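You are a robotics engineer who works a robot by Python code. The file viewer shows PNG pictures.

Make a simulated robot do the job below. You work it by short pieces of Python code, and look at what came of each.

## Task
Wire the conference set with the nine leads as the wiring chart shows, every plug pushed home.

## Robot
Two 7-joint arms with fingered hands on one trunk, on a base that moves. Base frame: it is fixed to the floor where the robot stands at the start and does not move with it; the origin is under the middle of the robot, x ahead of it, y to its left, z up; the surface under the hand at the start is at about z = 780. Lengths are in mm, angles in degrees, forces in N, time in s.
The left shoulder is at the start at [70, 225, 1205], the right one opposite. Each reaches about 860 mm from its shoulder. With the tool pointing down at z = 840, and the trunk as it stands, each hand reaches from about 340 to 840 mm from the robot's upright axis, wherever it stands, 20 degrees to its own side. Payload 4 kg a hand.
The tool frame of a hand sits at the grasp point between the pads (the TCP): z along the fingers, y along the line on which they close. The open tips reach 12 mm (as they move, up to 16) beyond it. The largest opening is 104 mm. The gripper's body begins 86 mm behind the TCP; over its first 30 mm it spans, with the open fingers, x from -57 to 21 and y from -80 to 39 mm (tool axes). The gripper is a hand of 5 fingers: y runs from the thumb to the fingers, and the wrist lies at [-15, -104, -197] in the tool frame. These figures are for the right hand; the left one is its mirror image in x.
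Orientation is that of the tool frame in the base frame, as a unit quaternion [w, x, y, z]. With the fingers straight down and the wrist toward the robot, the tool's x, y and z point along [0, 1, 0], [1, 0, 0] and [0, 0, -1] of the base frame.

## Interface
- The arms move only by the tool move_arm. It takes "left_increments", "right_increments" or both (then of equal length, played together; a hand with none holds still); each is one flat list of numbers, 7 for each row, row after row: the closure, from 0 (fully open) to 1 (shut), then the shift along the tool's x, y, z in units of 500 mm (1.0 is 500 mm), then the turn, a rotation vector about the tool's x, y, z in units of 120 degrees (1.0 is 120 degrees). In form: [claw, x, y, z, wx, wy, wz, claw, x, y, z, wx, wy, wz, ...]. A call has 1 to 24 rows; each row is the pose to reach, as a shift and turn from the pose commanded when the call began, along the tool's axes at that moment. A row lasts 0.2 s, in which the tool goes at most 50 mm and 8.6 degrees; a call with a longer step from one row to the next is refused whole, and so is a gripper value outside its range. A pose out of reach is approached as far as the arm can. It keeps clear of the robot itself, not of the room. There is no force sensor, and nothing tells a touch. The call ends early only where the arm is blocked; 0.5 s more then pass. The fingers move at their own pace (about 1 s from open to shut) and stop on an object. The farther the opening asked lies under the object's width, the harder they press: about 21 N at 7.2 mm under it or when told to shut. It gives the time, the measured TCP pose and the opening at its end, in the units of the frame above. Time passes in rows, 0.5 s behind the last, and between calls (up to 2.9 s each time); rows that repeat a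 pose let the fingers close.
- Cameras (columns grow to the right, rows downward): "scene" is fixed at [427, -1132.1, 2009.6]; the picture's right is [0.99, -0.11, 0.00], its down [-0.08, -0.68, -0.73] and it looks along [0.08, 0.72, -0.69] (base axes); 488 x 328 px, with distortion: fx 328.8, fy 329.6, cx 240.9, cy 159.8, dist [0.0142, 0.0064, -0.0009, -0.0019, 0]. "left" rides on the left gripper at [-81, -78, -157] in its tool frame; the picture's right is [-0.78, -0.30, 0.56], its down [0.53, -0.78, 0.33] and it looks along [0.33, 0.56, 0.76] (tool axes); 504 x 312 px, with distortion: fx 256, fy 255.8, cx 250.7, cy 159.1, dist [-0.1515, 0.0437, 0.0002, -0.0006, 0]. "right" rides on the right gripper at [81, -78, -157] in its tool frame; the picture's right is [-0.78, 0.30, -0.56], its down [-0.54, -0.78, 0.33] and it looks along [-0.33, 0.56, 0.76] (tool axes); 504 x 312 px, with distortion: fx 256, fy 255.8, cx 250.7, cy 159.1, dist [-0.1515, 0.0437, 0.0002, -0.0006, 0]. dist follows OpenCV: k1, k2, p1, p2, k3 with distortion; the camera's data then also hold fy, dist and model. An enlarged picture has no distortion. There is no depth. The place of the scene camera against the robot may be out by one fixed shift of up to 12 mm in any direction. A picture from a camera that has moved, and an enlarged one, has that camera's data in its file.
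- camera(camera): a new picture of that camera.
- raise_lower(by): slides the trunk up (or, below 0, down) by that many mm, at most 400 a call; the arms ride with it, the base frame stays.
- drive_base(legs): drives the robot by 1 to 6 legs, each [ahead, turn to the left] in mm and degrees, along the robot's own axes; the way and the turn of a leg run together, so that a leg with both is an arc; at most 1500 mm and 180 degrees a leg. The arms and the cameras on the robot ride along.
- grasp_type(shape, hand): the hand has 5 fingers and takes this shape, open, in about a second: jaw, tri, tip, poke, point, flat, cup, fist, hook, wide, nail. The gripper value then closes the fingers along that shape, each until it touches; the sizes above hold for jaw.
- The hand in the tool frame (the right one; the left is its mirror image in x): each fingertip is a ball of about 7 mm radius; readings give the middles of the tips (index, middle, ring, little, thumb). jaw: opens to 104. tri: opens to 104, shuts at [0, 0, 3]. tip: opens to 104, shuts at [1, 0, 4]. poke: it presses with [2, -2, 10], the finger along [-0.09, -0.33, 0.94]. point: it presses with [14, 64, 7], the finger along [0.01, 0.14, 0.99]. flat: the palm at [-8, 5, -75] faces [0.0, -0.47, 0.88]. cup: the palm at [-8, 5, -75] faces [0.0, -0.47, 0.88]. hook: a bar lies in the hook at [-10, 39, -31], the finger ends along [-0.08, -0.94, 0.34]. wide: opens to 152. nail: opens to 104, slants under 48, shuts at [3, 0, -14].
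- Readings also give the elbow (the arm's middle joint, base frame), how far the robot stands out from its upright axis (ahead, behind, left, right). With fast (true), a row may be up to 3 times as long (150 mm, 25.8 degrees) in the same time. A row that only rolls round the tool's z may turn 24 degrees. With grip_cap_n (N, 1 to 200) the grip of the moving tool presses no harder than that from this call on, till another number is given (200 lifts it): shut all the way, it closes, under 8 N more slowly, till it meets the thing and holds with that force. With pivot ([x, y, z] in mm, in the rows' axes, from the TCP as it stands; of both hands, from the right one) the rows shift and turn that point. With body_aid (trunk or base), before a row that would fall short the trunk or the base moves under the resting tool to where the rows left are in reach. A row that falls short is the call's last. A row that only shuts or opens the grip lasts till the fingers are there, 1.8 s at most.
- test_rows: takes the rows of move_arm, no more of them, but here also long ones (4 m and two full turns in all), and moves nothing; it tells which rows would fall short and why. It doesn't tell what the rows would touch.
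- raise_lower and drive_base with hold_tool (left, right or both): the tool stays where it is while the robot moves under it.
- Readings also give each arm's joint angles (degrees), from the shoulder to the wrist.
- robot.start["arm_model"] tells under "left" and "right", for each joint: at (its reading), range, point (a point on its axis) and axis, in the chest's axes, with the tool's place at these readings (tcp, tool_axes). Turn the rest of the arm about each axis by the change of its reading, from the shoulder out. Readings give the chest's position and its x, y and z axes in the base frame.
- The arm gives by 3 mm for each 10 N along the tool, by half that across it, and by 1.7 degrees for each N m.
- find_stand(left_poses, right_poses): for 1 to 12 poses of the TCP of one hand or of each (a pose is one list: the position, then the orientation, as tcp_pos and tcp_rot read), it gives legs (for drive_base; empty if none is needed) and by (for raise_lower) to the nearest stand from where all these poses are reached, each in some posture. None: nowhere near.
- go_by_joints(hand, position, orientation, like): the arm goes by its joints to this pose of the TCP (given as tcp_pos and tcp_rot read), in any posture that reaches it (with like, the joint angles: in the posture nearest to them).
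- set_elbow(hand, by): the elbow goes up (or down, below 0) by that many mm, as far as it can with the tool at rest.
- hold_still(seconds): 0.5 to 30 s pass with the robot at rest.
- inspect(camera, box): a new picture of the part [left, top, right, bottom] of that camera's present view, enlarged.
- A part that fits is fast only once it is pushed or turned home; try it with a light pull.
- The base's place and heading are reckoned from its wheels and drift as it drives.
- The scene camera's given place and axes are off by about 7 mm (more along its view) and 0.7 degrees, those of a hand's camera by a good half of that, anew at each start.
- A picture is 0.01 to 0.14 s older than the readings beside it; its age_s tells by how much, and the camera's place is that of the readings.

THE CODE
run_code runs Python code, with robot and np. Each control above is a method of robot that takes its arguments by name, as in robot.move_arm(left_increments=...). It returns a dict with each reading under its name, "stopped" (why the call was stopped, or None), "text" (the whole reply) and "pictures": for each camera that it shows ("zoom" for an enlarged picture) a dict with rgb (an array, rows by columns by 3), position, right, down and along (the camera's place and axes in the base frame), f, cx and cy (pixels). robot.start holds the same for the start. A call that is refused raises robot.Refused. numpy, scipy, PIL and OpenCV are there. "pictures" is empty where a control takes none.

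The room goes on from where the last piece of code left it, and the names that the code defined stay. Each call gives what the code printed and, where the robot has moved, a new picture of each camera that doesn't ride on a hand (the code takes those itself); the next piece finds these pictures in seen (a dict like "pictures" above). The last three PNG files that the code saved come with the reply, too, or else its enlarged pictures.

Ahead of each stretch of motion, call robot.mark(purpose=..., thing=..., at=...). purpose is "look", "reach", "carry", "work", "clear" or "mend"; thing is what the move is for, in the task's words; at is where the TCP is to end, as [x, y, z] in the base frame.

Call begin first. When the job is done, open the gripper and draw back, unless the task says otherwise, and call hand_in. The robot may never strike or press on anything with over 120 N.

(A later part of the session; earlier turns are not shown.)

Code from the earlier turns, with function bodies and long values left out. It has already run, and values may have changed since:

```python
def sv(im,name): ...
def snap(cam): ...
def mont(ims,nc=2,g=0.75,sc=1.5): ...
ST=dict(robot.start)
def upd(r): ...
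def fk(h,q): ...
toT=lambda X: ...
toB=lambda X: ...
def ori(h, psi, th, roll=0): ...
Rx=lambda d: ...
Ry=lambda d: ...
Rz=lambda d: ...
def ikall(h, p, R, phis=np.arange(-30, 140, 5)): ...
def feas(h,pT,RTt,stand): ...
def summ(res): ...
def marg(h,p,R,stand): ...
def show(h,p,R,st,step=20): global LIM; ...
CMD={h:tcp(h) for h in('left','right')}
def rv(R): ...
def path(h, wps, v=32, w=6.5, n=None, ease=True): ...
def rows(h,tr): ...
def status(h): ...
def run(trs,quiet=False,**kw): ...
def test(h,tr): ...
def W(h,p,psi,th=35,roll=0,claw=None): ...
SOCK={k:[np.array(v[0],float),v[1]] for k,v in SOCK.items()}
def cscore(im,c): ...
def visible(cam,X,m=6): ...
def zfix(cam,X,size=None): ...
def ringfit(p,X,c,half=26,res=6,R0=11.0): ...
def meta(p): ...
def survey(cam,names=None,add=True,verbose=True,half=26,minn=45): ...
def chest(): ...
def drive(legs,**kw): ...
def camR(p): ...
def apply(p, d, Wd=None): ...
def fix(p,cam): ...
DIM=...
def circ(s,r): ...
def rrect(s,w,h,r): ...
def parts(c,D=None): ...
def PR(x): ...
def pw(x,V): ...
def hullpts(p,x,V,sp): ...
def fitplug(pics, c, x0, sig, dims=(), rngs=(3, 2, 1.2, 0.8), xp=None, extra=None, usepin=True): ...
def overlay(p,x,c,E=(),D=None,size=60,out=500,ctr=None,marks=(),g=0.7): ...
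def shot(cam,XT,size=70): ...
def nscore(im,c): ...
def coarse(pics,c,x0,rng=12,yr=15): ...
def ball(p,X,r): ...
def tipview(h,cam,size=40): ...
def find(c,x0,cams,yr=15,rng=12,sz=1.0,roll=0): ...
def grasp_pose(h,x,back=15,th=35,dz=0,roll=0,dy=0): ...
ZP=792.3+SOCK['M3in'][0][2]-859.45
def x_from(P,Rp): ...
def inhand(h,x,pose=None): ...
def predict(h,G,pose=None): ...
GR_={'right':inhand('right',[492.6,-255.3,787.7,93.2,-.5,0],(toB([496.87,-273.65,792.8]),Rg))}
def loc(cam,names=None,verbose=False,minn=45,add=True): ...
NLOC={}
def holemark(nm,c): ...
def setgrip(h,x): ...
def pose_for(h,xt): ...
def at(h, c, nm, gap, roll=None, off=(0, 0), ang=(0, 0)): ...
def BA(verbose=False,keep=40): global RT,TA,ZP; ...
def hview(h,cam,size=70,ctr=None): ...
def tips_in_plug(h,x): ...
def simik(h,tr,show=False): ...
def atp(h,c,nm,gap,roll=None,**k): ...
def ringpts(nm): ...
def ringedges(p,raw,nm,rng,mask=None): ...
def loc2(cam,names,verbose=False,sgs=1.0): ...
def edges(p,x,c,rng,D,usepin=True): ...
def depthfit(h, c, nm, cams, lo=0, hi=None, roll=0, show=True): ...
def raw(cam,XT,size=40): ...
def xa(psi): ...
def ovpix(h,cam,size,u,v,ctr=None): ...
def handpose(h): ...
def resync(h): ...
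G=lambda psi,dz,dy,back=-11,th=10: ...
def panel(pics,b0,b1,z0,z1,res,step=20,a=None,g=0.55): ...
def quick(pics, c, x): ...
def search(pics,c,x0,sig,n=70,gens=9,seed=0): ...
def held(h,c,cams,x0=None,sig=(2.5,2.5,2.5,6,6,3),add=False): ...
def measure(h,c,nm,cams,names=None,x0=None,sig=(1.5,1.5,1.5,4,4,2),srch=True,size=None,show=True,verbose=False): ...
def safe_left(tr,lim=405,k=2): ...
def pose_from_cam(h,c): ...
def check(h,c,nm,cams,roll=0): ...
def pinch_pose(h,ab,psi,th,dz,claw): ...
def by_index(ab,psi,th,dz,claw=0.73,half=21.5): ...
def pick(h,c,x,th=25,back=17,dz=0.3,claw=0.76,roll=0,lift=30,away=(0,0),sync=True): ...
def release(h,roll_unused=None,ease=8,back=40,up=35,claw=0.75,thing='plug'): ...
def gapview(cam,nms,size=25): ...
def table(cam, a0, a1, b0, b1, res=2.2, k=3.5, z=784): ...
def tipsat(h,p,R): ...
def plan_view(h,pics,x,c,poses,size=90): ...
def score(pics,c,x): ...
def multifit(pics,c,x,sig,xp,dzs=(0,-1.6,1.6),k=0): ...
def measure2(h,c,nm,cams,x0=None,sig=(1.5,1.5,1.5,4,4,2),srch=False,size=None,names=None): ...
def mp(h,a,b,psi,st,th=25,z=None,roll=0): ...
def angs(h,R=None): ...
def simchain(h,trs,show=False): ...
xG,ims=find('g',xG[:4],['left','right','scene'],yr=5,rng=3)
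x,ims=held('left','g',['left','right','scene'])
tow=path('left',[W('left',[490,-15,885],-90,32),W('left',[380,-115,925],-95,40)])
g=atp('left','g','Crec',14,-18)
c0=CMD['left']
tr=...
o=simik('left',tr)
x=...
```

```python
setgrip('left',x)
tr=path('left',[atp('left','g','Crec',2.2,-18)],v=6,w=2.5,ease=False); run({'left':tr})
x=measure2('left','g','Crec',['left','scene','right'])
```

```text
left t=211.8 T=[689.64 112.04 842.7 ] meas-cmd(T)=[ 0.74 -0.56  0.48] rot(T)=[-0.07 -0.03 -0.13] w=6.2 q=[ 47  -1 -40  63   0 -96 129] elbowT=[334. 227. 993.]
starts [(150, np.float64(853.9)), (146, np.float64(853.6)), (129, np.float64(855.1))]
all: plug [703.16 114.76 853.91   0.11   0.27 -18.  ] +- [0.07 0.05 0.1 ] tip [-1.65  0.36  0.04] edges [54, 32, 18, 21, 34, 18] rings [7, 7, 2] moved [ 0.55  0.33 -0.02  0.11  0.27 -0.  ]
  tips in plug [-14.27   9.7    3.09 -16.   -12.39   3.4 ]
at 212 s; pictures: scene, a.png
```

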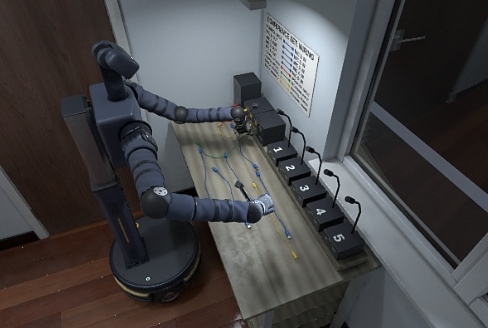

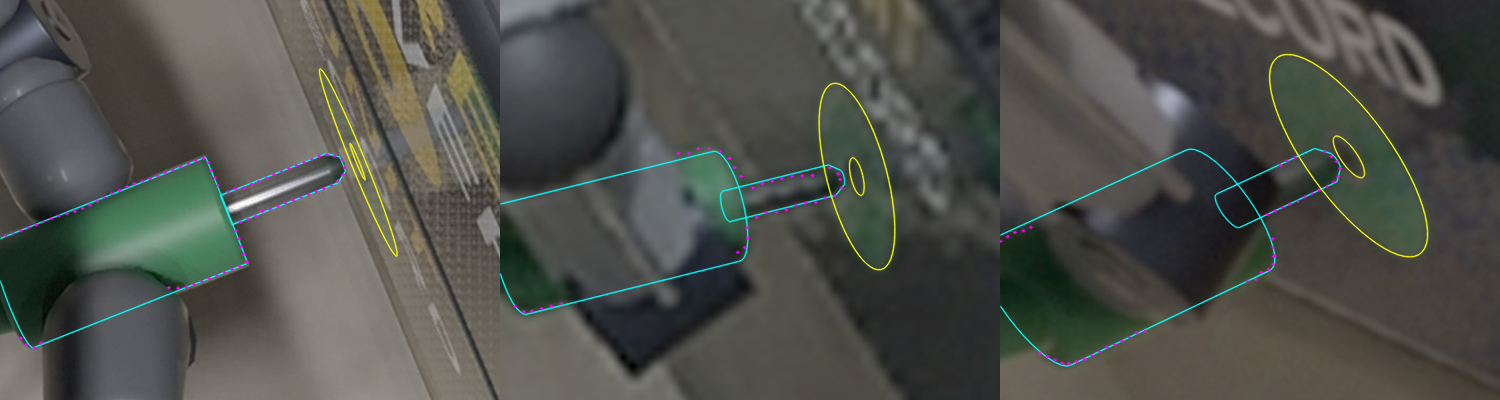

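```python
setgrip('left',x)
robot.mark(purpose='work',thing='green lead plug into CONTROL RECORD',at=[float(v) for v in atp('left','g','Crec',-13.7,-18)[0]])
run({'left':[atp('left','g','Crec',g_,-18) for g_ in(0.5,-2,-5,-8)]})
x0=predict('left',GR_['left']); x0[0]-=2.5
x=measure2('left','g','Crec',['left','scene','right'],x0=x0,sig=(2.5,1,1,3,3,2),srch=True)
```

```text
left t=213.0 T=[698.47 111.49 841.4 ] meas-cmd(T)=[-0.03 -0.81 -0.9 ] rot(T)=[-0.09 -0.27  0.09] w=6.3 q=[ 49  -1 -41  60   2 -95 130] elbowT=[ 341.  226. 1003.]
starts [(101, np.float64(853.9)), (101, np.float64(853.9)), (101, np.float64(854.0))]
all: plug [710.83 114.28 853.89  -0.07   0.71 -18.  ] +- [0.09 0.06 0.17] tip [ 6.01 -0.16  0.13] edges [54, 13, 19, 8, 31, 3] rings [1, 5, 2] moved [ 0.51 -0.15 -0.04 -0.07  0.71 -0.  ]
by cmd tip [5.61 0.27 1.  ]  outer: plug [710.93 114.51 853.79  -0.08   0.71 -18.  ] +- [0.31 0.56 0.31] tip [6.12 0.06 0.03] [19, 8, 31, 3]
  tips in plug [-13.28   9.7    1.95 -15.58 -12.2    3.81]
at 213 s; pictures: scene, a.png
```

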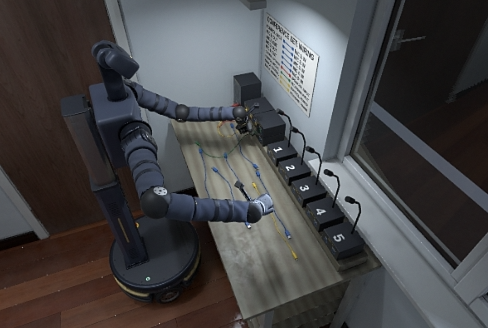

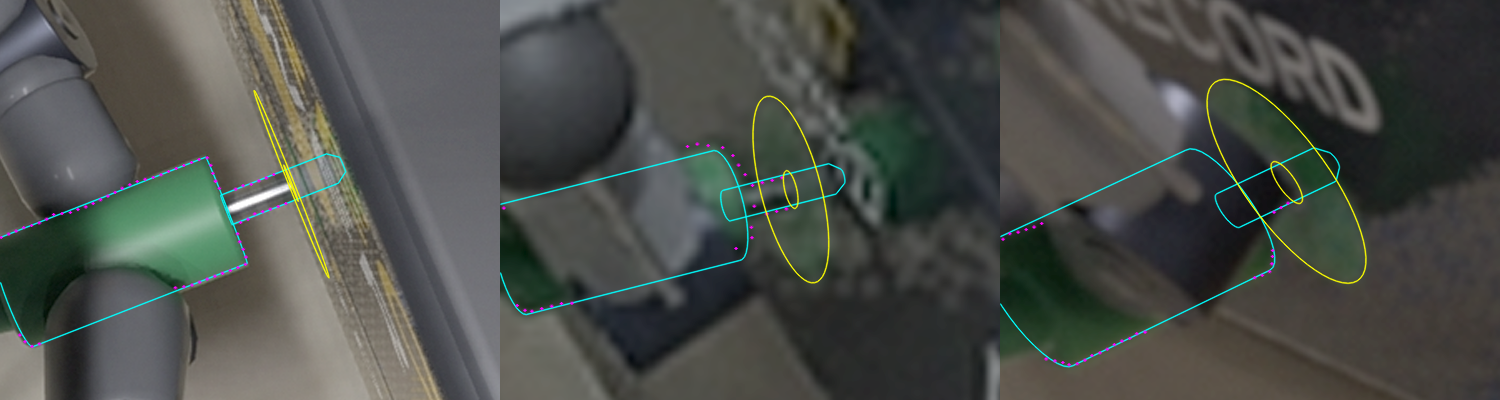

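```python
def push(h,c,nm,roll,g0,extra=12.5,yaw=3.5,step=3.0,off=(0,0)):
    Lp=DIM[c]['Lp']; n=int(np.ceil((Lp+extra+g0)/step)); s=1 if h=='left' else -1
    tr=[atp(h,c,nm,g_,roll,off=off,ang=(s*yaw*np.clip((-g_-Lp+2)/(extra+2),0,1),0)) for g_ in np.linspace(g0,-Lp-extra,n+1)[1:]]
    return run({h:tr})
push('left','g','Crec',-18,-8)
snap('right'); snap('scene'); sv(mont([raw(k,SOCK['Crec'][0]-[12,0,0],60) for k in('right','scene')],2,1,1.2),'c.png')
release('left',ease=8,back=46,up=35,thing='green plug in CONTROL RECORD')
x=check('left','g','Crec',['left','scene','right']); gapview('left',['Crec','Cpw'])
```

```text
left t=215.0 T=[710.43 111.49 842.7 ] meas-cmd(T)=[-6.43  0.06  0.4 ] rot(T)=[0.13 0.15 0.03] w=6.4 q=[ 56  -1 -50  52  11 -92 137] elbowT=[ 362.  226. 1030.]
left t=217.5 T=[664.49 121.94 875.7 ] meas-cmd(T)=[ 1.64  0.51 -0.14] rot(T)=[ 0.03 -0.08 -0.07] w=27.2 q=[  50    6  -48   74   11 -106  138] elbowT=[ 344.  264. 1006.]
Crec gap face-panel 0.45 +- 0.14 lat [-0.   0.6] ang [ 0.2  -0.86  0.  ] [60, 0, 47, 0, 43, 0]
at 218 s; pictures: scene, c.png, a.png, b.png
```

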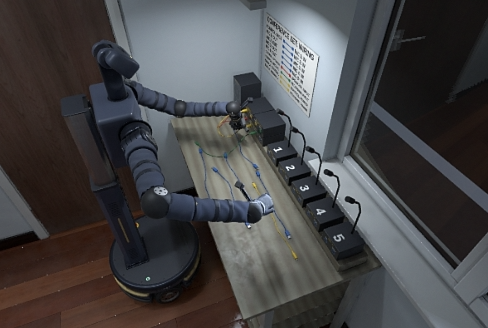

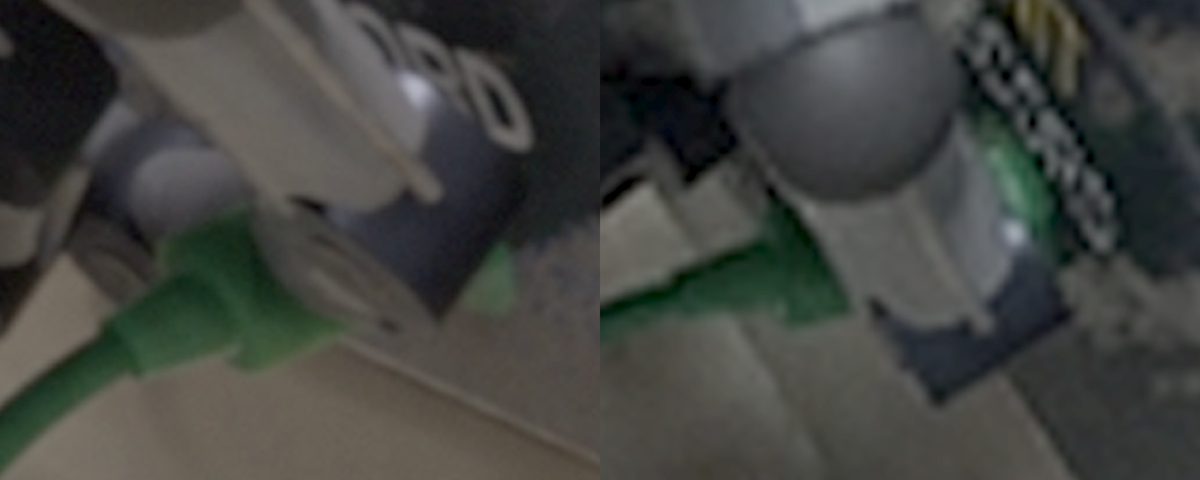

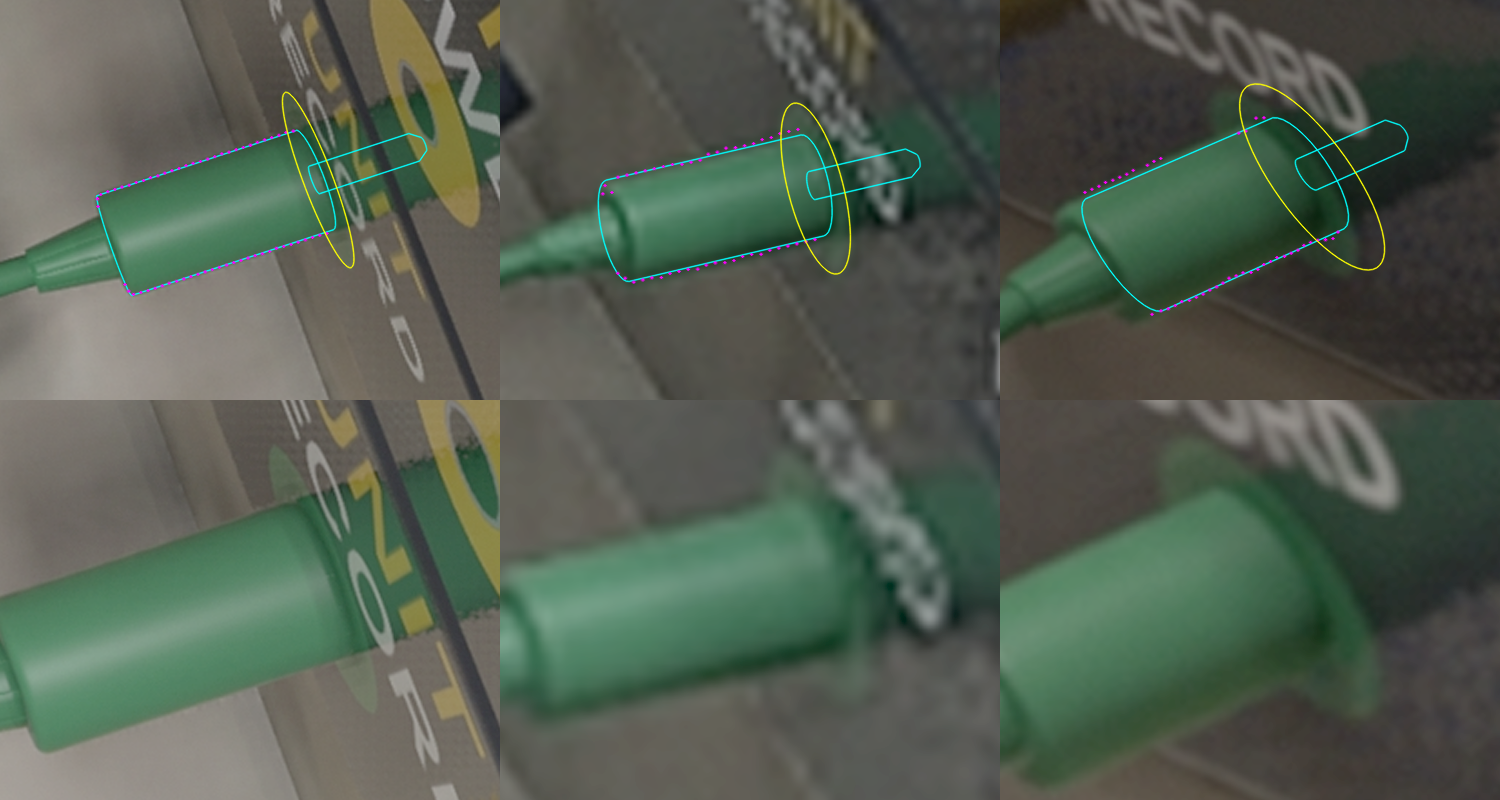

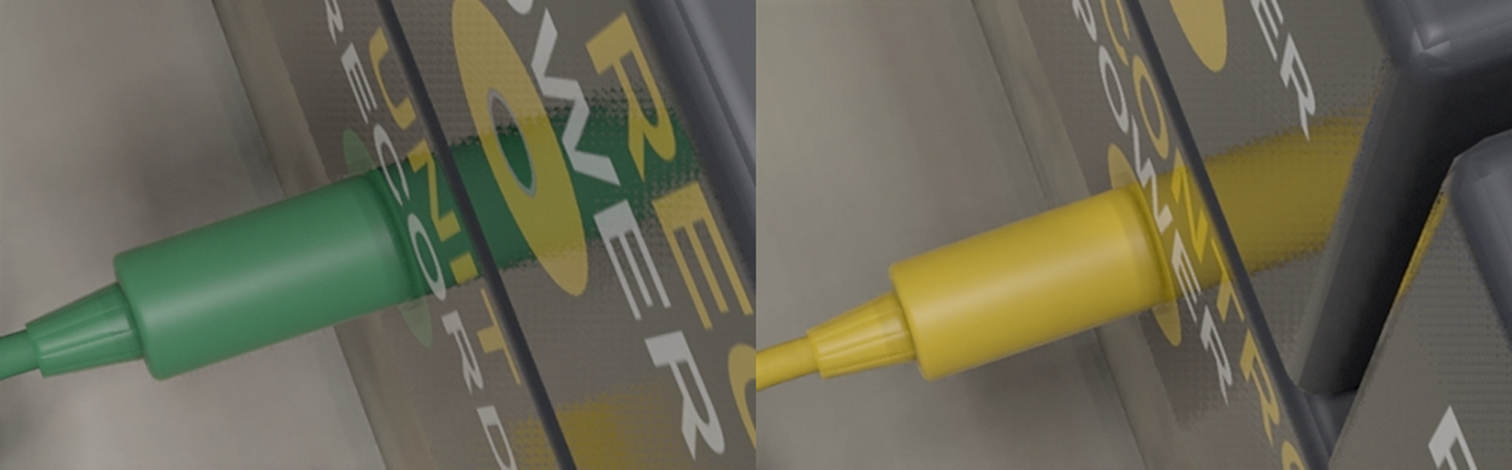

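```python
for cam in['right','scene','left']: loc(cam,add=False)
sv(table('scene',330,720,-260,420,k=6),'c.png')
ims=[raw('left',SOCK['Cmics'][0],45),raw('right',SOCK['M1in'][0],45),raw('right',SOCK['M4in'][0],45),raw('left',[648,-85,787],60),raw('right',[648,-85,787],60),raw('right',[540,-335,787],50)]
sv(mont(ims,3,1,1),'a.png')
```

```text
at 218 s; pictures: c.png, a.png
```

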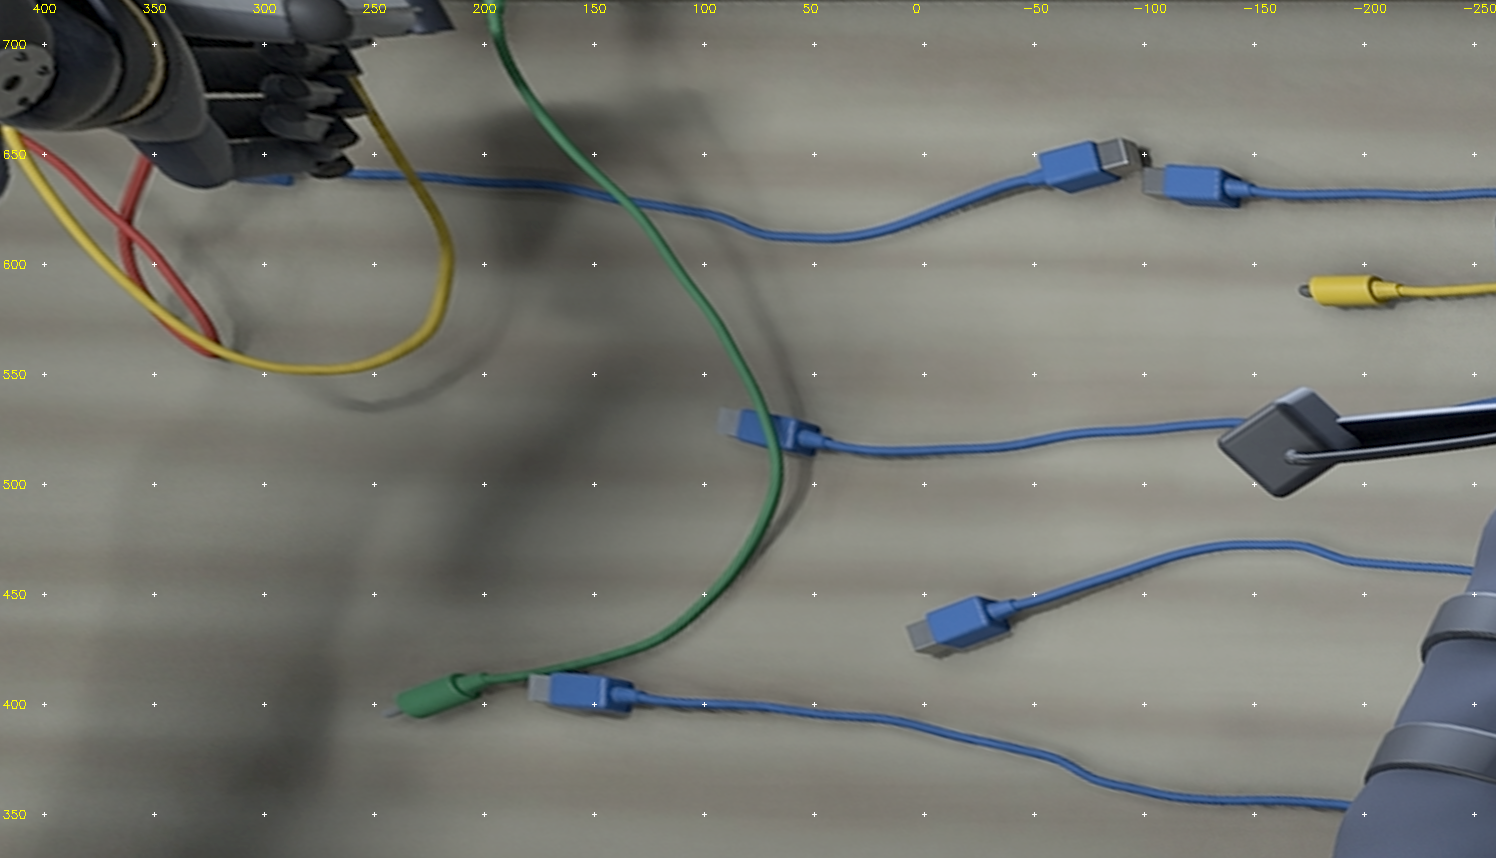

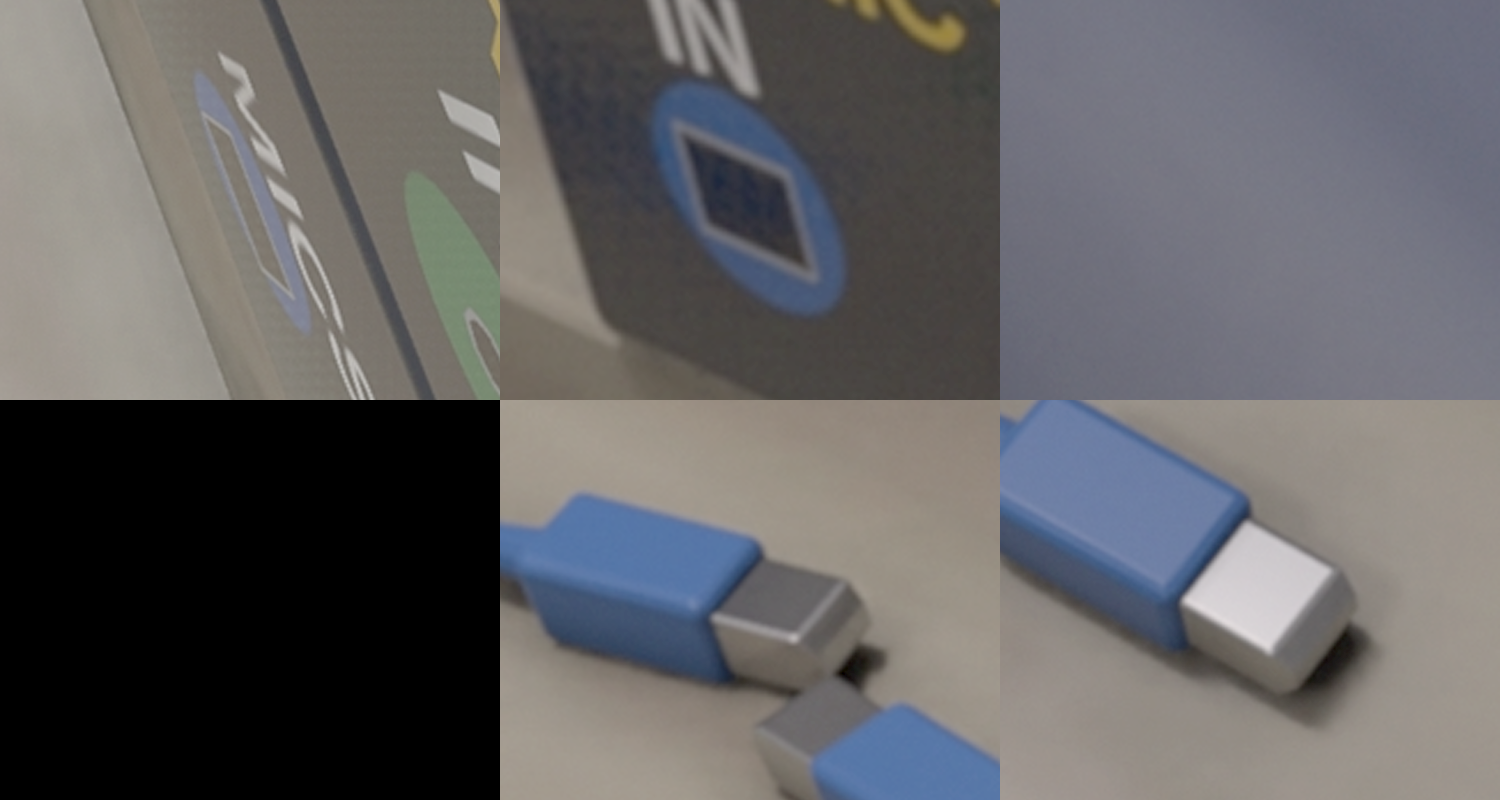

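```python
xB,ims=find('b',[648,-83,ZP,-78],['right','scene'],yr=10,rng=6); sv(mont(ims,2,1,1.2),'a.png')
pg,Rg=grasp_pose('left',xB,16.5,25)
robot.mark(purpose='reach',thing='blue lead for CONTROL MICS, first plug',at=[float(v) for v in pg])
drive([[0,-6]]); survey('left',verbose=False); survey('right',verbose=False); BA()
print(toT(ST['chest position']),np.degrees(np.arctan2(*toT(ST['chest axes'][0])[1::-1])))
```

```text
plug [646.65 -84.75 786.08 -76.26   1.54   0.72] +- [0.3  0.52 0.46 0.45 0.43 1.32] [66, 36, 52, 30]
None [28.3, 5.1, 11.6] [651.0, 270.0, 320.0, 681.0]
left t=218.6 T=[673.01  54.15 875.1 ] meas-cmd(T)=[0. 0. 0.] rot(T)=[0. 0. 0.] w=27.2 q=[  50    6  -48   74   11 -106  138] elbowT=[ 368.  228. 1006.]
right t=218.6 T=[ 430.72 -494.68  974.1 ] meas-cmd(T)=[0. 0. 0.] rot(T)=[0. 0. 0.] w=24.9 q=[ 26  99 -50  89 154 -50 -39] elbowT=[  69. -554. 1245.]
chi2 252.0 TA 14.00 stands [-0.08 -0.21  0.08  0.16 -0.61 -0.17 -0.03  0.22 -0.07] Cmics [717.74  44.26 854.6 ] len 559.2 worst rms 0.60
left [-0.21 -1.68 -6.94 -0.04 -0.08 -0.09] +- [0.31 0.34 0.76 0.04 0.04 0.05]
right [-1.79  3.5   3.77 -0.28 -0.33 -0.26] +- [0.41 0.4  0.78 0.05 0.04 0.06]
scene [ 7.91 11.1  -3.01  0.24 -0.19  0.46] +- [3.2  2.77 2.32 0.09 0.11 0.11]
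[  28.11    2.78 1207.8 ] -2.496078746093612
at 219 s; pictures: scene, a.png
```

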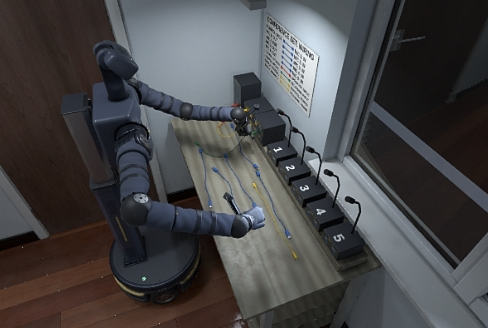

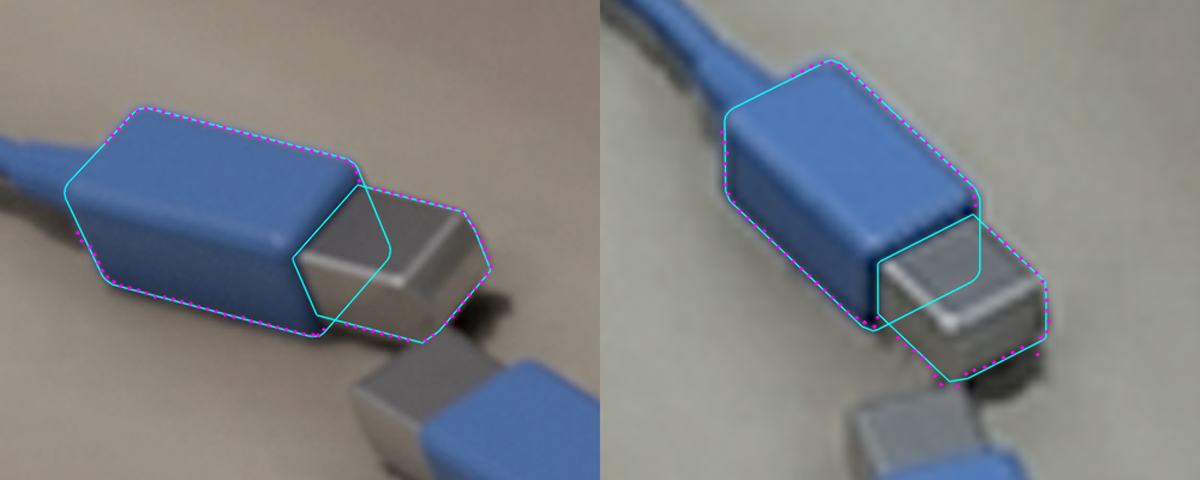

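```python
for cam in['right','scene']: loc(cam,add=False)
sv(table('scene',300,720,-780,-100,k=6),'c.png')
xB,ims=find('b',[346,-240,ZP,-97],['scene','right'],yr=15,rng=10); sv(mont(ims,2,1,1.2),'a.png')
pg,Rg=grasp_pose('left',xB,16.5,25)
trL=path('left',[W('left',[590,0,905],-25,25,-8,.76),W('left',[440,-150,880],-75,25,0,.76),(pg+toB([8,8,55]),Rg,.76),(pg+[0,0,26],Rg,.76)]); o=simik('left',trL,True); test('left',trL)
```

```text
plug [ 344.36 -241.42  787.01  -99.09    1.19   -0.12] +- [0.05 0.44 0.55 0.25 0.54 0.85] [58, 28, 48, 33]
[664.  50. 879.] [  50    6  -50   77   11 -107  138] [ 368.  234. 1005.] [ 570.    9. 1078.]
[648.  40. 888.] [  50    8  -53   82   12 -109  137] [ 367.  240. 1003.] [ 547.    0. 1084.]
[626.  26. 897.] [  50    9  -57   88   12 -111  136] [ 367.  247. 1004.] [ 517.  -11. 1089.]
[605.  12. 903.] [  51   10  -62   93   13 -112  136] [ 369.  251. 1007.] [ 489.  -22. 1092.]
[585.  -4. 905.] [  52   10  -66   97   14 -112  136] [ 372.  254. 1012.] [ 463.  -32. 1090.]
[566. -20. 904.] [  53   11  -71  101   16 -111  136] [ 375.  258. 1016.] [ 439.  -38. 1087.]
[548. -38. 903.] [  54   11  -75  104   17 -109  135] [ 378.  258. 1021.] [ 417.  -44. 1084.]
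[531. -56. 901.] [  56   11  -79  106   17 -107  135] [ 382.  256. 1025.] [ 397.  -50. 1080.]
[513. -75. 898.] [  56   10  -82  107   17 -105  133] [ 384.  251. 1028.] [ 378.  -56. 1075.]
[496. -94. 894.] [  57    9  -84  108   16 -103  131] [ 385.  244. 1028.] [ 361.  -63. 1070.]
[ 478. -113.  890.] [  57    8  -87  109   15 -101  129] [ 385.  236. 1028.] [ 345.  -70. 1065.]
[ 460. -131.  885.] [ 57   6 -90 109  14 -99 127] [ 385.  227. 1028.] [ 330.  -77. 1059.]
[ 441. -149.  880.] [ 57   5 -92 110  14 -96 125] [ 385.  218. 1028.] [ 315.  -83. 1053.]
[ 419. -168.  873.] [ 57   3 -94 110  13 -93 123] [ 383.  209. 1026.] [ 300.  -90. 1046.]
[ 394. -188.  862.] [ 56   1 -97 109  12 -90 121] [ 380.  197. 1022.] [ 284.  -98. 1035.]
[ 372. -206.  848.] [ 55  -1 -99 107  11 -86 119] [ 376.  187. 1018.] [ 271. -105. 1021.]
[ 355. -220.  831.] [  55   -2 -102  105   11  -80  117] [ 373.  182. 1015.] [ 266. -109. 1004.]
[ 348. -227.  812.] [  53   -3 -104  102    9  -78  118] [ 366.  176. 1007.] [ 261. -115.  984.]
[ 346. -230.  800.] [  52   -3 -105  100    8  -77  118] [ 361.  174. 1002.] [ 258. -117.  972.]
left q min [  50.   -3. -105.   77.    8. -112.  117.] max [ 57.  11. -50. 110.  17. -77. 138.] elbow b max 258 z min 1002 end [  52.   -3. -105.  100.    8.  -77.  118.  361.  174. 1002.]
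every row is in reach
left fingertips at the last pose, as now bent (base frame): [[412.0, -134.0, 813.0], [384.0, -112.0, 839.0], [380.0, -95.0, 839.0], [377.0, -82.0, 841.0], [370.0, -137.0, 814.0]]
at 219 s; pictures: scene, c.png, a.png
```

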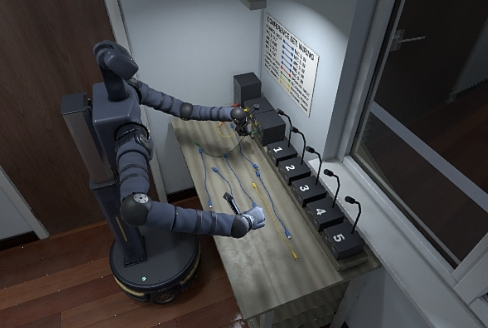

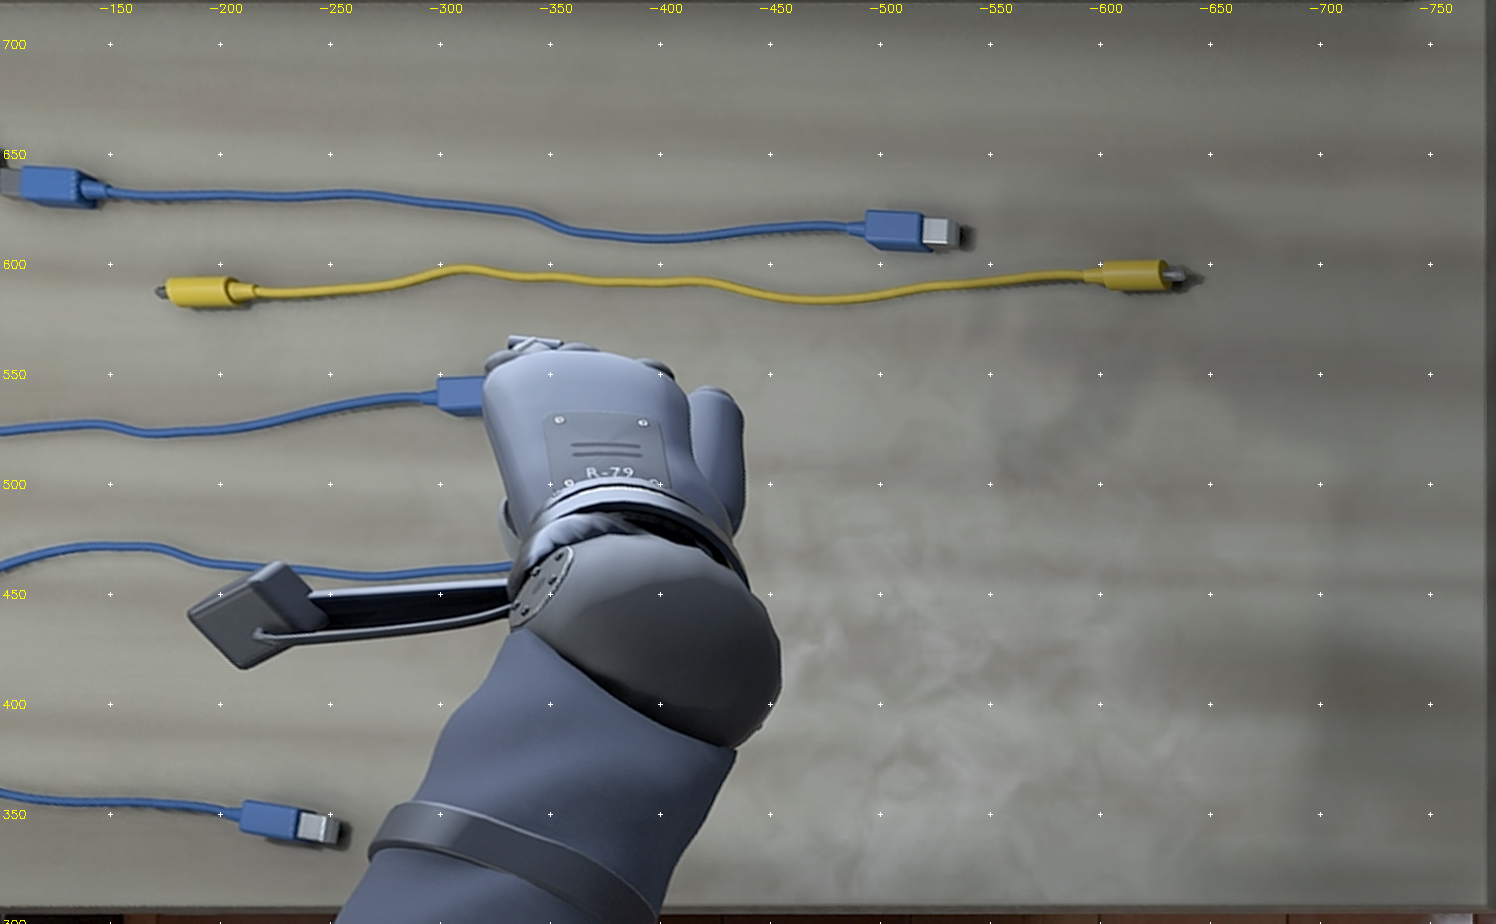

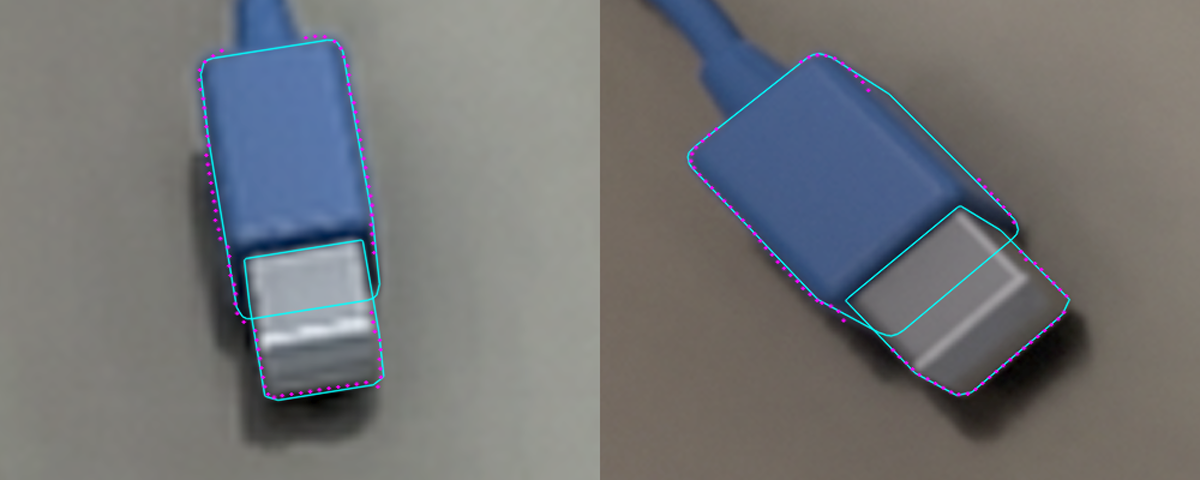

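```python
trL=path('left',[W('left',[610,5,895],-38,25,-12,.76),W('left',[440,-150,870],-85,25,0,.76),(pg+toB([8,8,52]),Rg,.76),(pg+[0,0,26],Rg,.76)]); o=simik('left',trL)
robot.mark(purpose='reach',thing='blue lead for CONTROL MICS, first plug',at=[float(v) for v in pg])
safe_left(trL,k=1)
for cam in['left','right','scene']: loc(cam,add=False)
print(NLOC)
xB,ims=find('b',xB[:4],['left','right','scene'],yr=5,rng=4); sv(mont(ims,3,1,1),'a.png')
```

```text
left q min [  39.   -1.  -94.   76.    0. -105.  103.] max [ 50.  15. -49. 111.  15. -78. 137.] elbow b max 282 z min 952 end [ 39.  -1. -94. 100.   0. -78. 104. 314. 188. 952.]
left q min [  39.   -1.  -94.   76.    0. -105.  103.] max [ 50.  15. -49. 111.  15. -78. 137.] elbow b max 282 z min 952 end [ 39.  -1. -94. 100.   0. -78. 104. 314. 188. 952.]
left t=223.0 T=[ 346.69 -229.89  800.9 ] meas-cmd(T)=[ 0.64 -0.31  0.94] rot(T)=[ 0.05 -0.15  0.1 ] w=26.4 q=[ 39  -1 -93 100   0 -78 103] elbowT=[308. 188. 950.]
{'right': 13, 'left': 2, 'scene': 19}
plug [ 344.14 -242.55  788.36  -98.72    0.25   -3.02] +- [0.05 0.07 0.12 0.23 0.45 0.88] [46, 42, 48, 28, 61, 27]
at 223 s; pictures: scene, a.png
```

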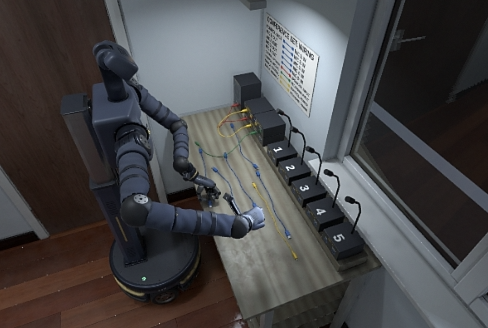

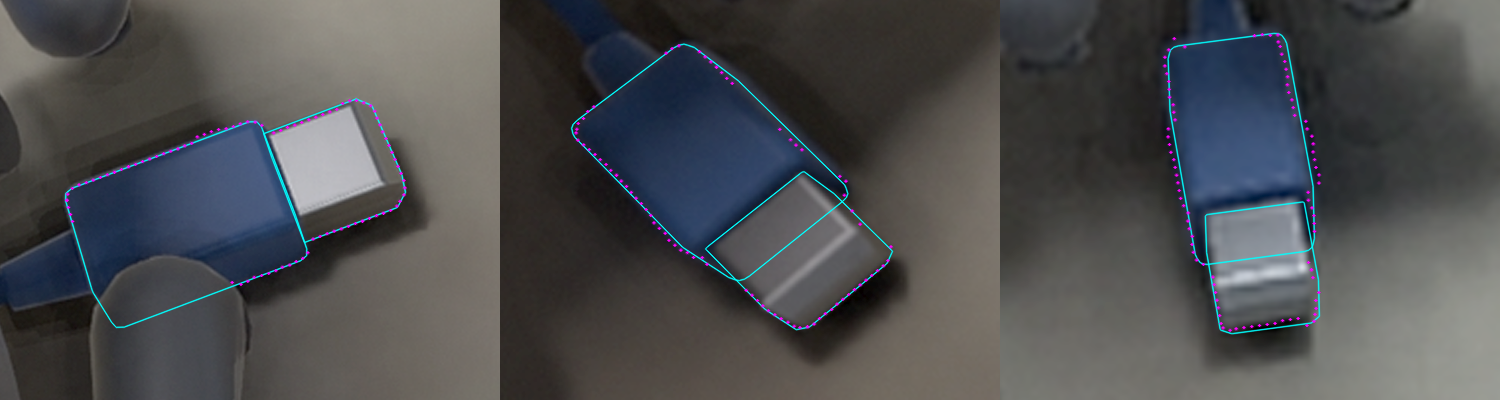

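```python
xB[4:]=0
pick('left','b',xB,th=25,back=16.5,dz=0.5,lift=32,away=(8,0))
x,ims=held('left','b',['left','right','scene']); sv(mont(ims,3,1,1),'a.png'); setgrip('left',x)
g=atp('left','b','Cmics',14)
tr=path('left',[W('left',[490,-165,885],-72,25,0),W('left',[610,-50,880],-35,25,0),W('left',[660,28,850],-6,25,0),g]); o=simik('left',tr,True); print(angs('left',g[1]))
```

```text
left q min [ 37.  -1. -94.  97.  -2. -77. 104.] max [ 38.  -1. -93.  99.  -1. -74. 105.] elbow b max 188 z min 943 end [ 37.  -1. -94.  97.  -2. -74. 105. 303. 188. 943.]
left t=225.3 T=[ 345.14 -230.74  774.2 ] meas-cmd(T)=[-0.62 -0.04 -0.26] rot(T)=[ 0.05 -0.15 -0.27] w=9.9 q=[ 37  -1 -94  97  -3 -74 104] elbowT=[303. 189. 943.]
[-2.5, 11.7, -12.9] [-1.6, -14.7, -15.7]
left t=226.5 T=[ 353.97 -232.11  806.5 ] meas-cmd(T)=[ 0.21 -1.42  0.04] rot(T)=[ 0.05 -0.15 -0.27] w=7.5 q=[ 39  -1 -92 100   0 -78 102] elbowT=[312. 185. 952.]
plug [ 349.33 -243.67  818.9   -97.68    4.32   -1.38] +- [0.05 0.07 0.1  0.24 0.48 0.71] [48, 42, 46, 22, 48, 28] moved [-2.81 -1.12 -0.96  1.03  4.32 -1.38]
tips in plug [-14.6   14.04   1.85 -15.25 -10.46   1.75]
[ 364. -227.  815.] [ 40  -1 -90 101   1 -80 103] [315. 187. 953.] [ 272. -119.  987.]
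[ 384. -220.  831.] [ 41  -1 -88 102   2 -83 103] [321. 187. 958.] [ 285. -118. 1003.]
[ 409. -210.  850.] [ 42  -1 -85 102   3 -86 104] [328. 188. 964.] [ 302. -116. 1022.]
[ 434. -198.  866.] [ 43  -1 -81 102   4 -90 105] [335. 189. 970.] [ 320. -114. 1038.]
[ 458. -185.  878.] [ 45  -1 -79 102   4 -92 106] [340. 191. 975.] [ 337. -111. 1050.]
[ 481. -171.  884.] [ 45   0 -77 101   4 -94 107] [344. 194. 978.] [ 354. -107. 1057.]
[ 503. -156.  885.] [ 45   0 -75  99   3 -96 109] [345. 196. 980.] [ 370. -104. 1057.]
[ 525. -138.  885.] [ 46   1 -73  97   2 -98 111] [347. 198. 981.] [ 387. -101. 1057.]
[ 547. -118.  884.] [ 46   1 -71  95   1 -99 114] [348. 200. 983.] [ 406.  -96. 1056.]
[568. -97. 883.] [  46    1  -69   92    0 -101  116] [350. 202. 985.] [ 426.  -91. 1055.]
[588. -77. 882.] [  47    1  -67   89    0 -102  118] [352. 203. 987.] [ 446.  -86. 1054.]
[604. -57. 881.] [  47    1  -65   86   -1 -104  121] [354. 202. 989.] [ 464.  -81. 1053.]
[618. -39. 878.] [  47    1  -63   83   -2 -105  124] [355. 199. 990.] [ 481.  -78. 1051.]
[628. -22. 873.] [  47    0  -62   80   -3 -107  126] [355. 195. 991.] [ 496.  -76. 1045.]
[638.  -6. 866.] [  47   -1  -60   76   -5 -108  129] [355. 190. 992.] [ 513.  -74. 1038.]
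[648.  10. 858.] [  48   -2  -58   71   -6 -108  133] [356. 184. 993.] [ 530.  -71. 1030.]
[659.  27. 850.] [  48   -4  -55   65   -7 -108  136] [358. 176. 997.] [ 551.  -66. 1023.]
[670.  40. 846.] [  51   -5  -53   58   -6 -108  135] [ 365.  165. 1009.] [ 577.  -62. 1021.]
[676.  47. 843.] [  52   -7  -52   53   -6 -107  135] [ 369.  158. 1017.] [ 590.  -60. 1020.]
left q min [  40.   -7.  -90.   53.   -7. -108.  103.] max [ 52.   1. -52. 102.   4. -80. 136.] elbow b max 203 z min 953 end [  52.   -7.  -52.   53.   -6. -107.  135.  369.  158. 1017.]
[-1.  20.7  1.3]
at 227 s; pictures: scene, a.png
```

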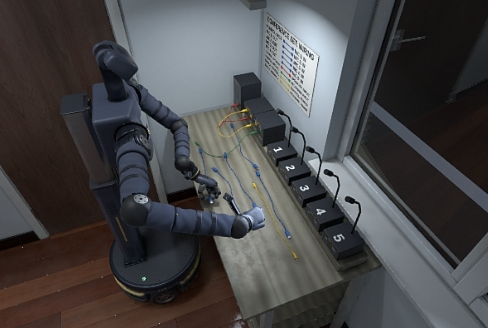

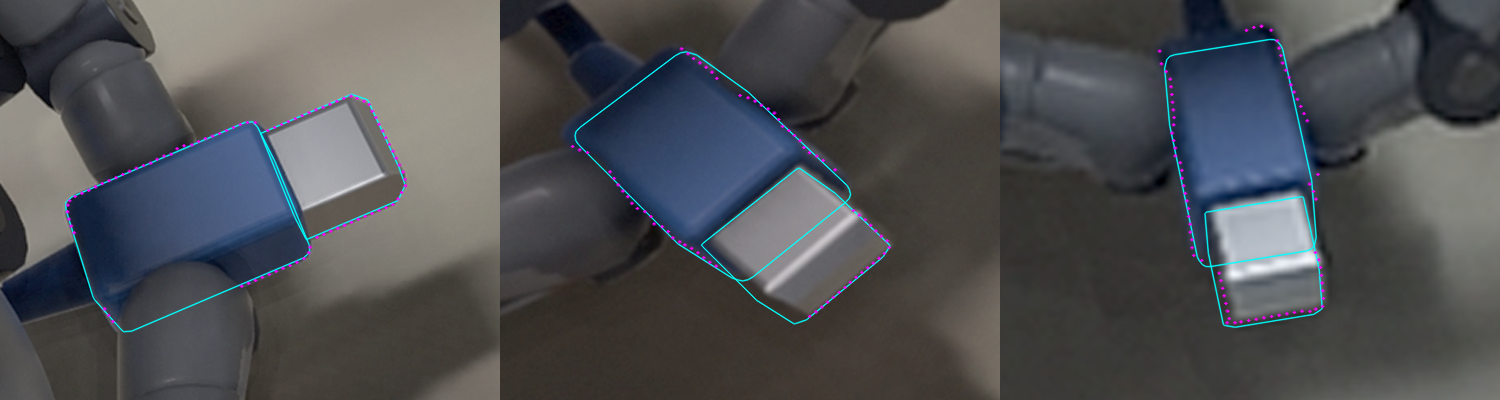

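```python
x[4]=1.0; x[5]=0; setgrip('left',x)
g=atp('left','b','Cmics',13,0)
tr=path('left',[W('left',[490,-165,885],-75,25,0),W('left',[612,-50,878],-40,25,-3),W('left',[658,28,850],-9,25,-1),g]); o=simik('left',tr)
robot.mark(purpose='carry',thing='blue lead plug to CONTROL MICS',at=[float(v) for v in atp('left','b','Cmics',2,0)[0]])
safe_left(tr,k=1)
x=measure2('left','b','Cmics',['left','scene','right'],srch=True,sig=(2,2,2,4,4,2))
```

```text
left q min [  40.   -5.  -90.   56.   -5. -107.  102.] max [ 51.   4. -54. 103.   5. -79. 138.] elbow b max 218 z min 954 end [  51.   -5.  -54.   56.   -5. -106.  138.  368.  169. 1011.]
left q min [  40.   -5.  -90.   56.   -5. -107.  102.] max [ 51.   4. -54. 103.   5. -79. 138.] elbow b max 218 z min 954 end [  51.   -5.  -54.   56.   -5. -106.  138.  368.  169. 1011.]
left t=230.9 T=[677.71  45.42 842.8 ] meas-cmd(T)=[ 0.03 -1.49  0.4 ] rot(T)=[ 0.1  -0.06 -0.15] w=7.5 q=[  54   -3  -60   56    2 -106  142] elbowT=[ 378.  175. 1026.]
starts [(147, np.float64(855.4)), (149, np.float64(855.2)), (148, np.float64(855.4))]
all: plug [690.64  45.65 855.2    2.84  -1.64  -2.37] +- [0.07 0.09 0.14] tip [-13.72   2.06   0.21] edges [48, 33, 15, 31, 25, 14] rings [6, 7, 2] moved [-0.7   1.39  0.6   2.84 -1.64 -2.37]
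  tips in plug [-14.82  11.53   0.5  -16.66 -12.89  -0.1 ]
at 231 s; pictures: scene, a.png
```

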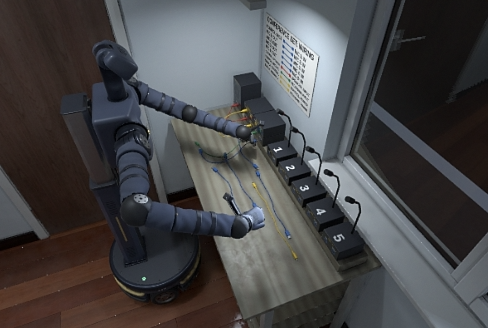

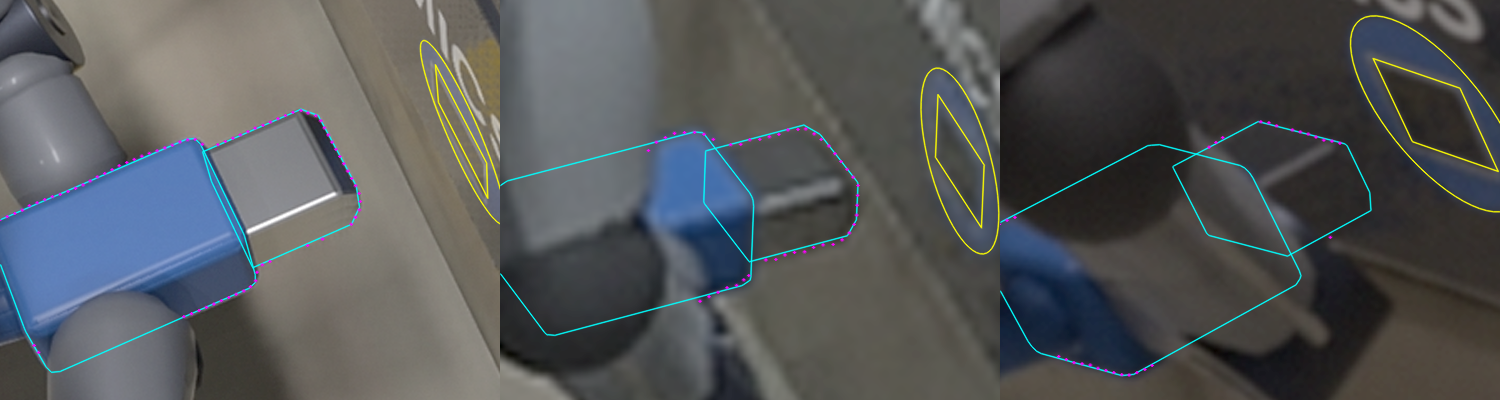

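```python
x[5]=-1.7; x[4]=-1.2; setgrip('left',x)
tr=path('left',[atp('left','b','Cmics',2.2,0)],v=6,w=2.5,ease=False); run({'left':tr})
x=measure2('left','b','Cmics',['left','scene','right'])
```

```text
left t=231.8 T=[689.52  45.25 841.3 ] meas-cmd(T)=[-0.   -1.29 -0.3 ] rot(T)=[-0.15  0.    0.11] w=7.5 q=[  56   -3  -66   54    5 -103  142] elbowT=[ 385.  178. 1035.]
starts [(152, np.float64(854.6)), (152, np.float64(854.4)), (153, np.float64(854.7))]
all: plug [701.22  43.38 854.68  -0.56   0.81  -1.43] +- [0.07 0.1  0.14] tip [-3.13 -1.02  0.27] edges [49, 38, 19, 31, 22, 23] rings [6, 7, 2] moved [-0.92 -0.89  0.08 -0.56  0.81 -1.43]
  tips in plug [-14.01  12.54   0.21 -15.5  -11.9   -0.57]
at 232 s; pictures: scene, a.png
```

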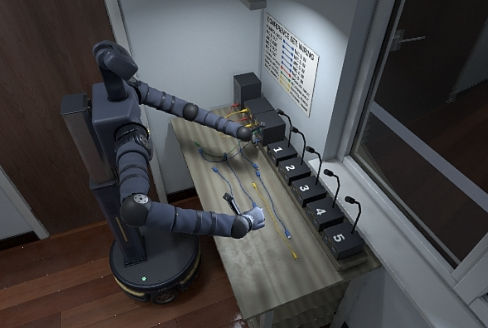

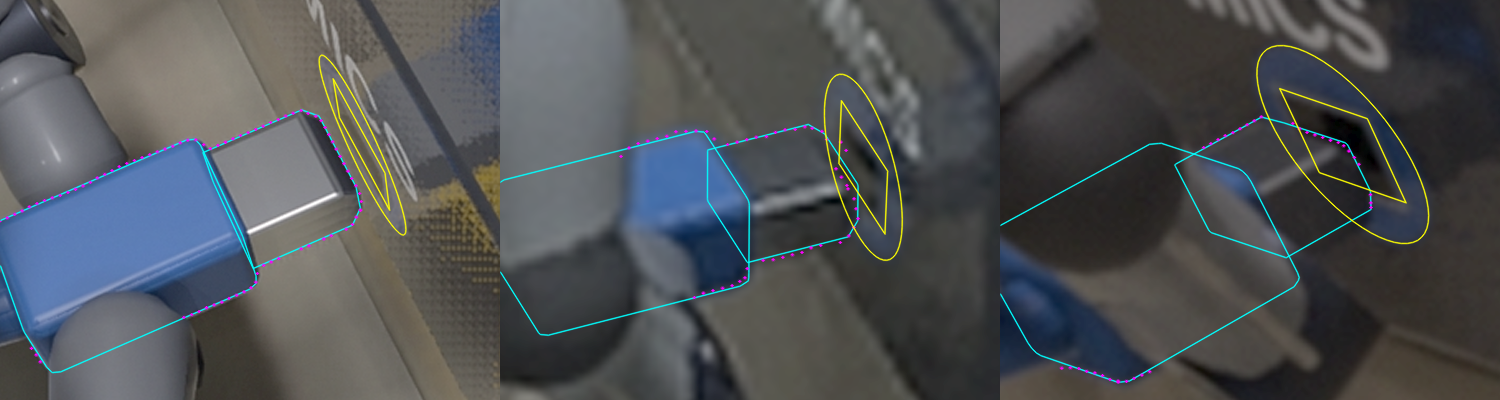

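```python
x[5]=-1.0; x[4]=0.4; setgrip('left',x)
robot.mark(purpose='work',thing='blue lead plug into CONTROL MICS',at=[float(v) for v in atp('left','b','Cmics',-13.4,0)[0]])
run({'left':[atp('left','b','Cmics',g_,0) for g_ in(1.2,-1.5,-4.5,-7.5)]})
x0=predict('left',GR_['left']); x0[0]-=2.5
x=measure2('left','b','Cmics',['left','scene','right'],x0=x0,sig=(2.5,1,1,3,3,2),srch=True)
```

```text
left t=232.9 T=[698.93  47.03 842.  ] meas-cmd(T)=[-1.09 -0.51  0.35] rot(T)=[ 0.02 -0.36  0.16] w=8.1 q=[  60   -4  -72   49   12 -101  144] elbowT=[ 393.  172. 1051.]
starts [(95, np.float64(855.2)), (99, np.float64(854.5)), (93, np.float64(855.2))]
all: plug [710.4   44.73 854.48  -1.96  -0.    -1.11] +- [0.1  0.15 0.23] tip [ 6.05  0.01 -0.12] edges [48, 14, 17, 7, 23, 8] rings [6, 6, 2] moved [ 1.06  0.47 -0.12 -1.96 -0.   -1.11]
  tips in plug [-14.19  12.31   1.06 -15.25 -13.77   1.59]
at 233 s; pictures: scene, a.png
```

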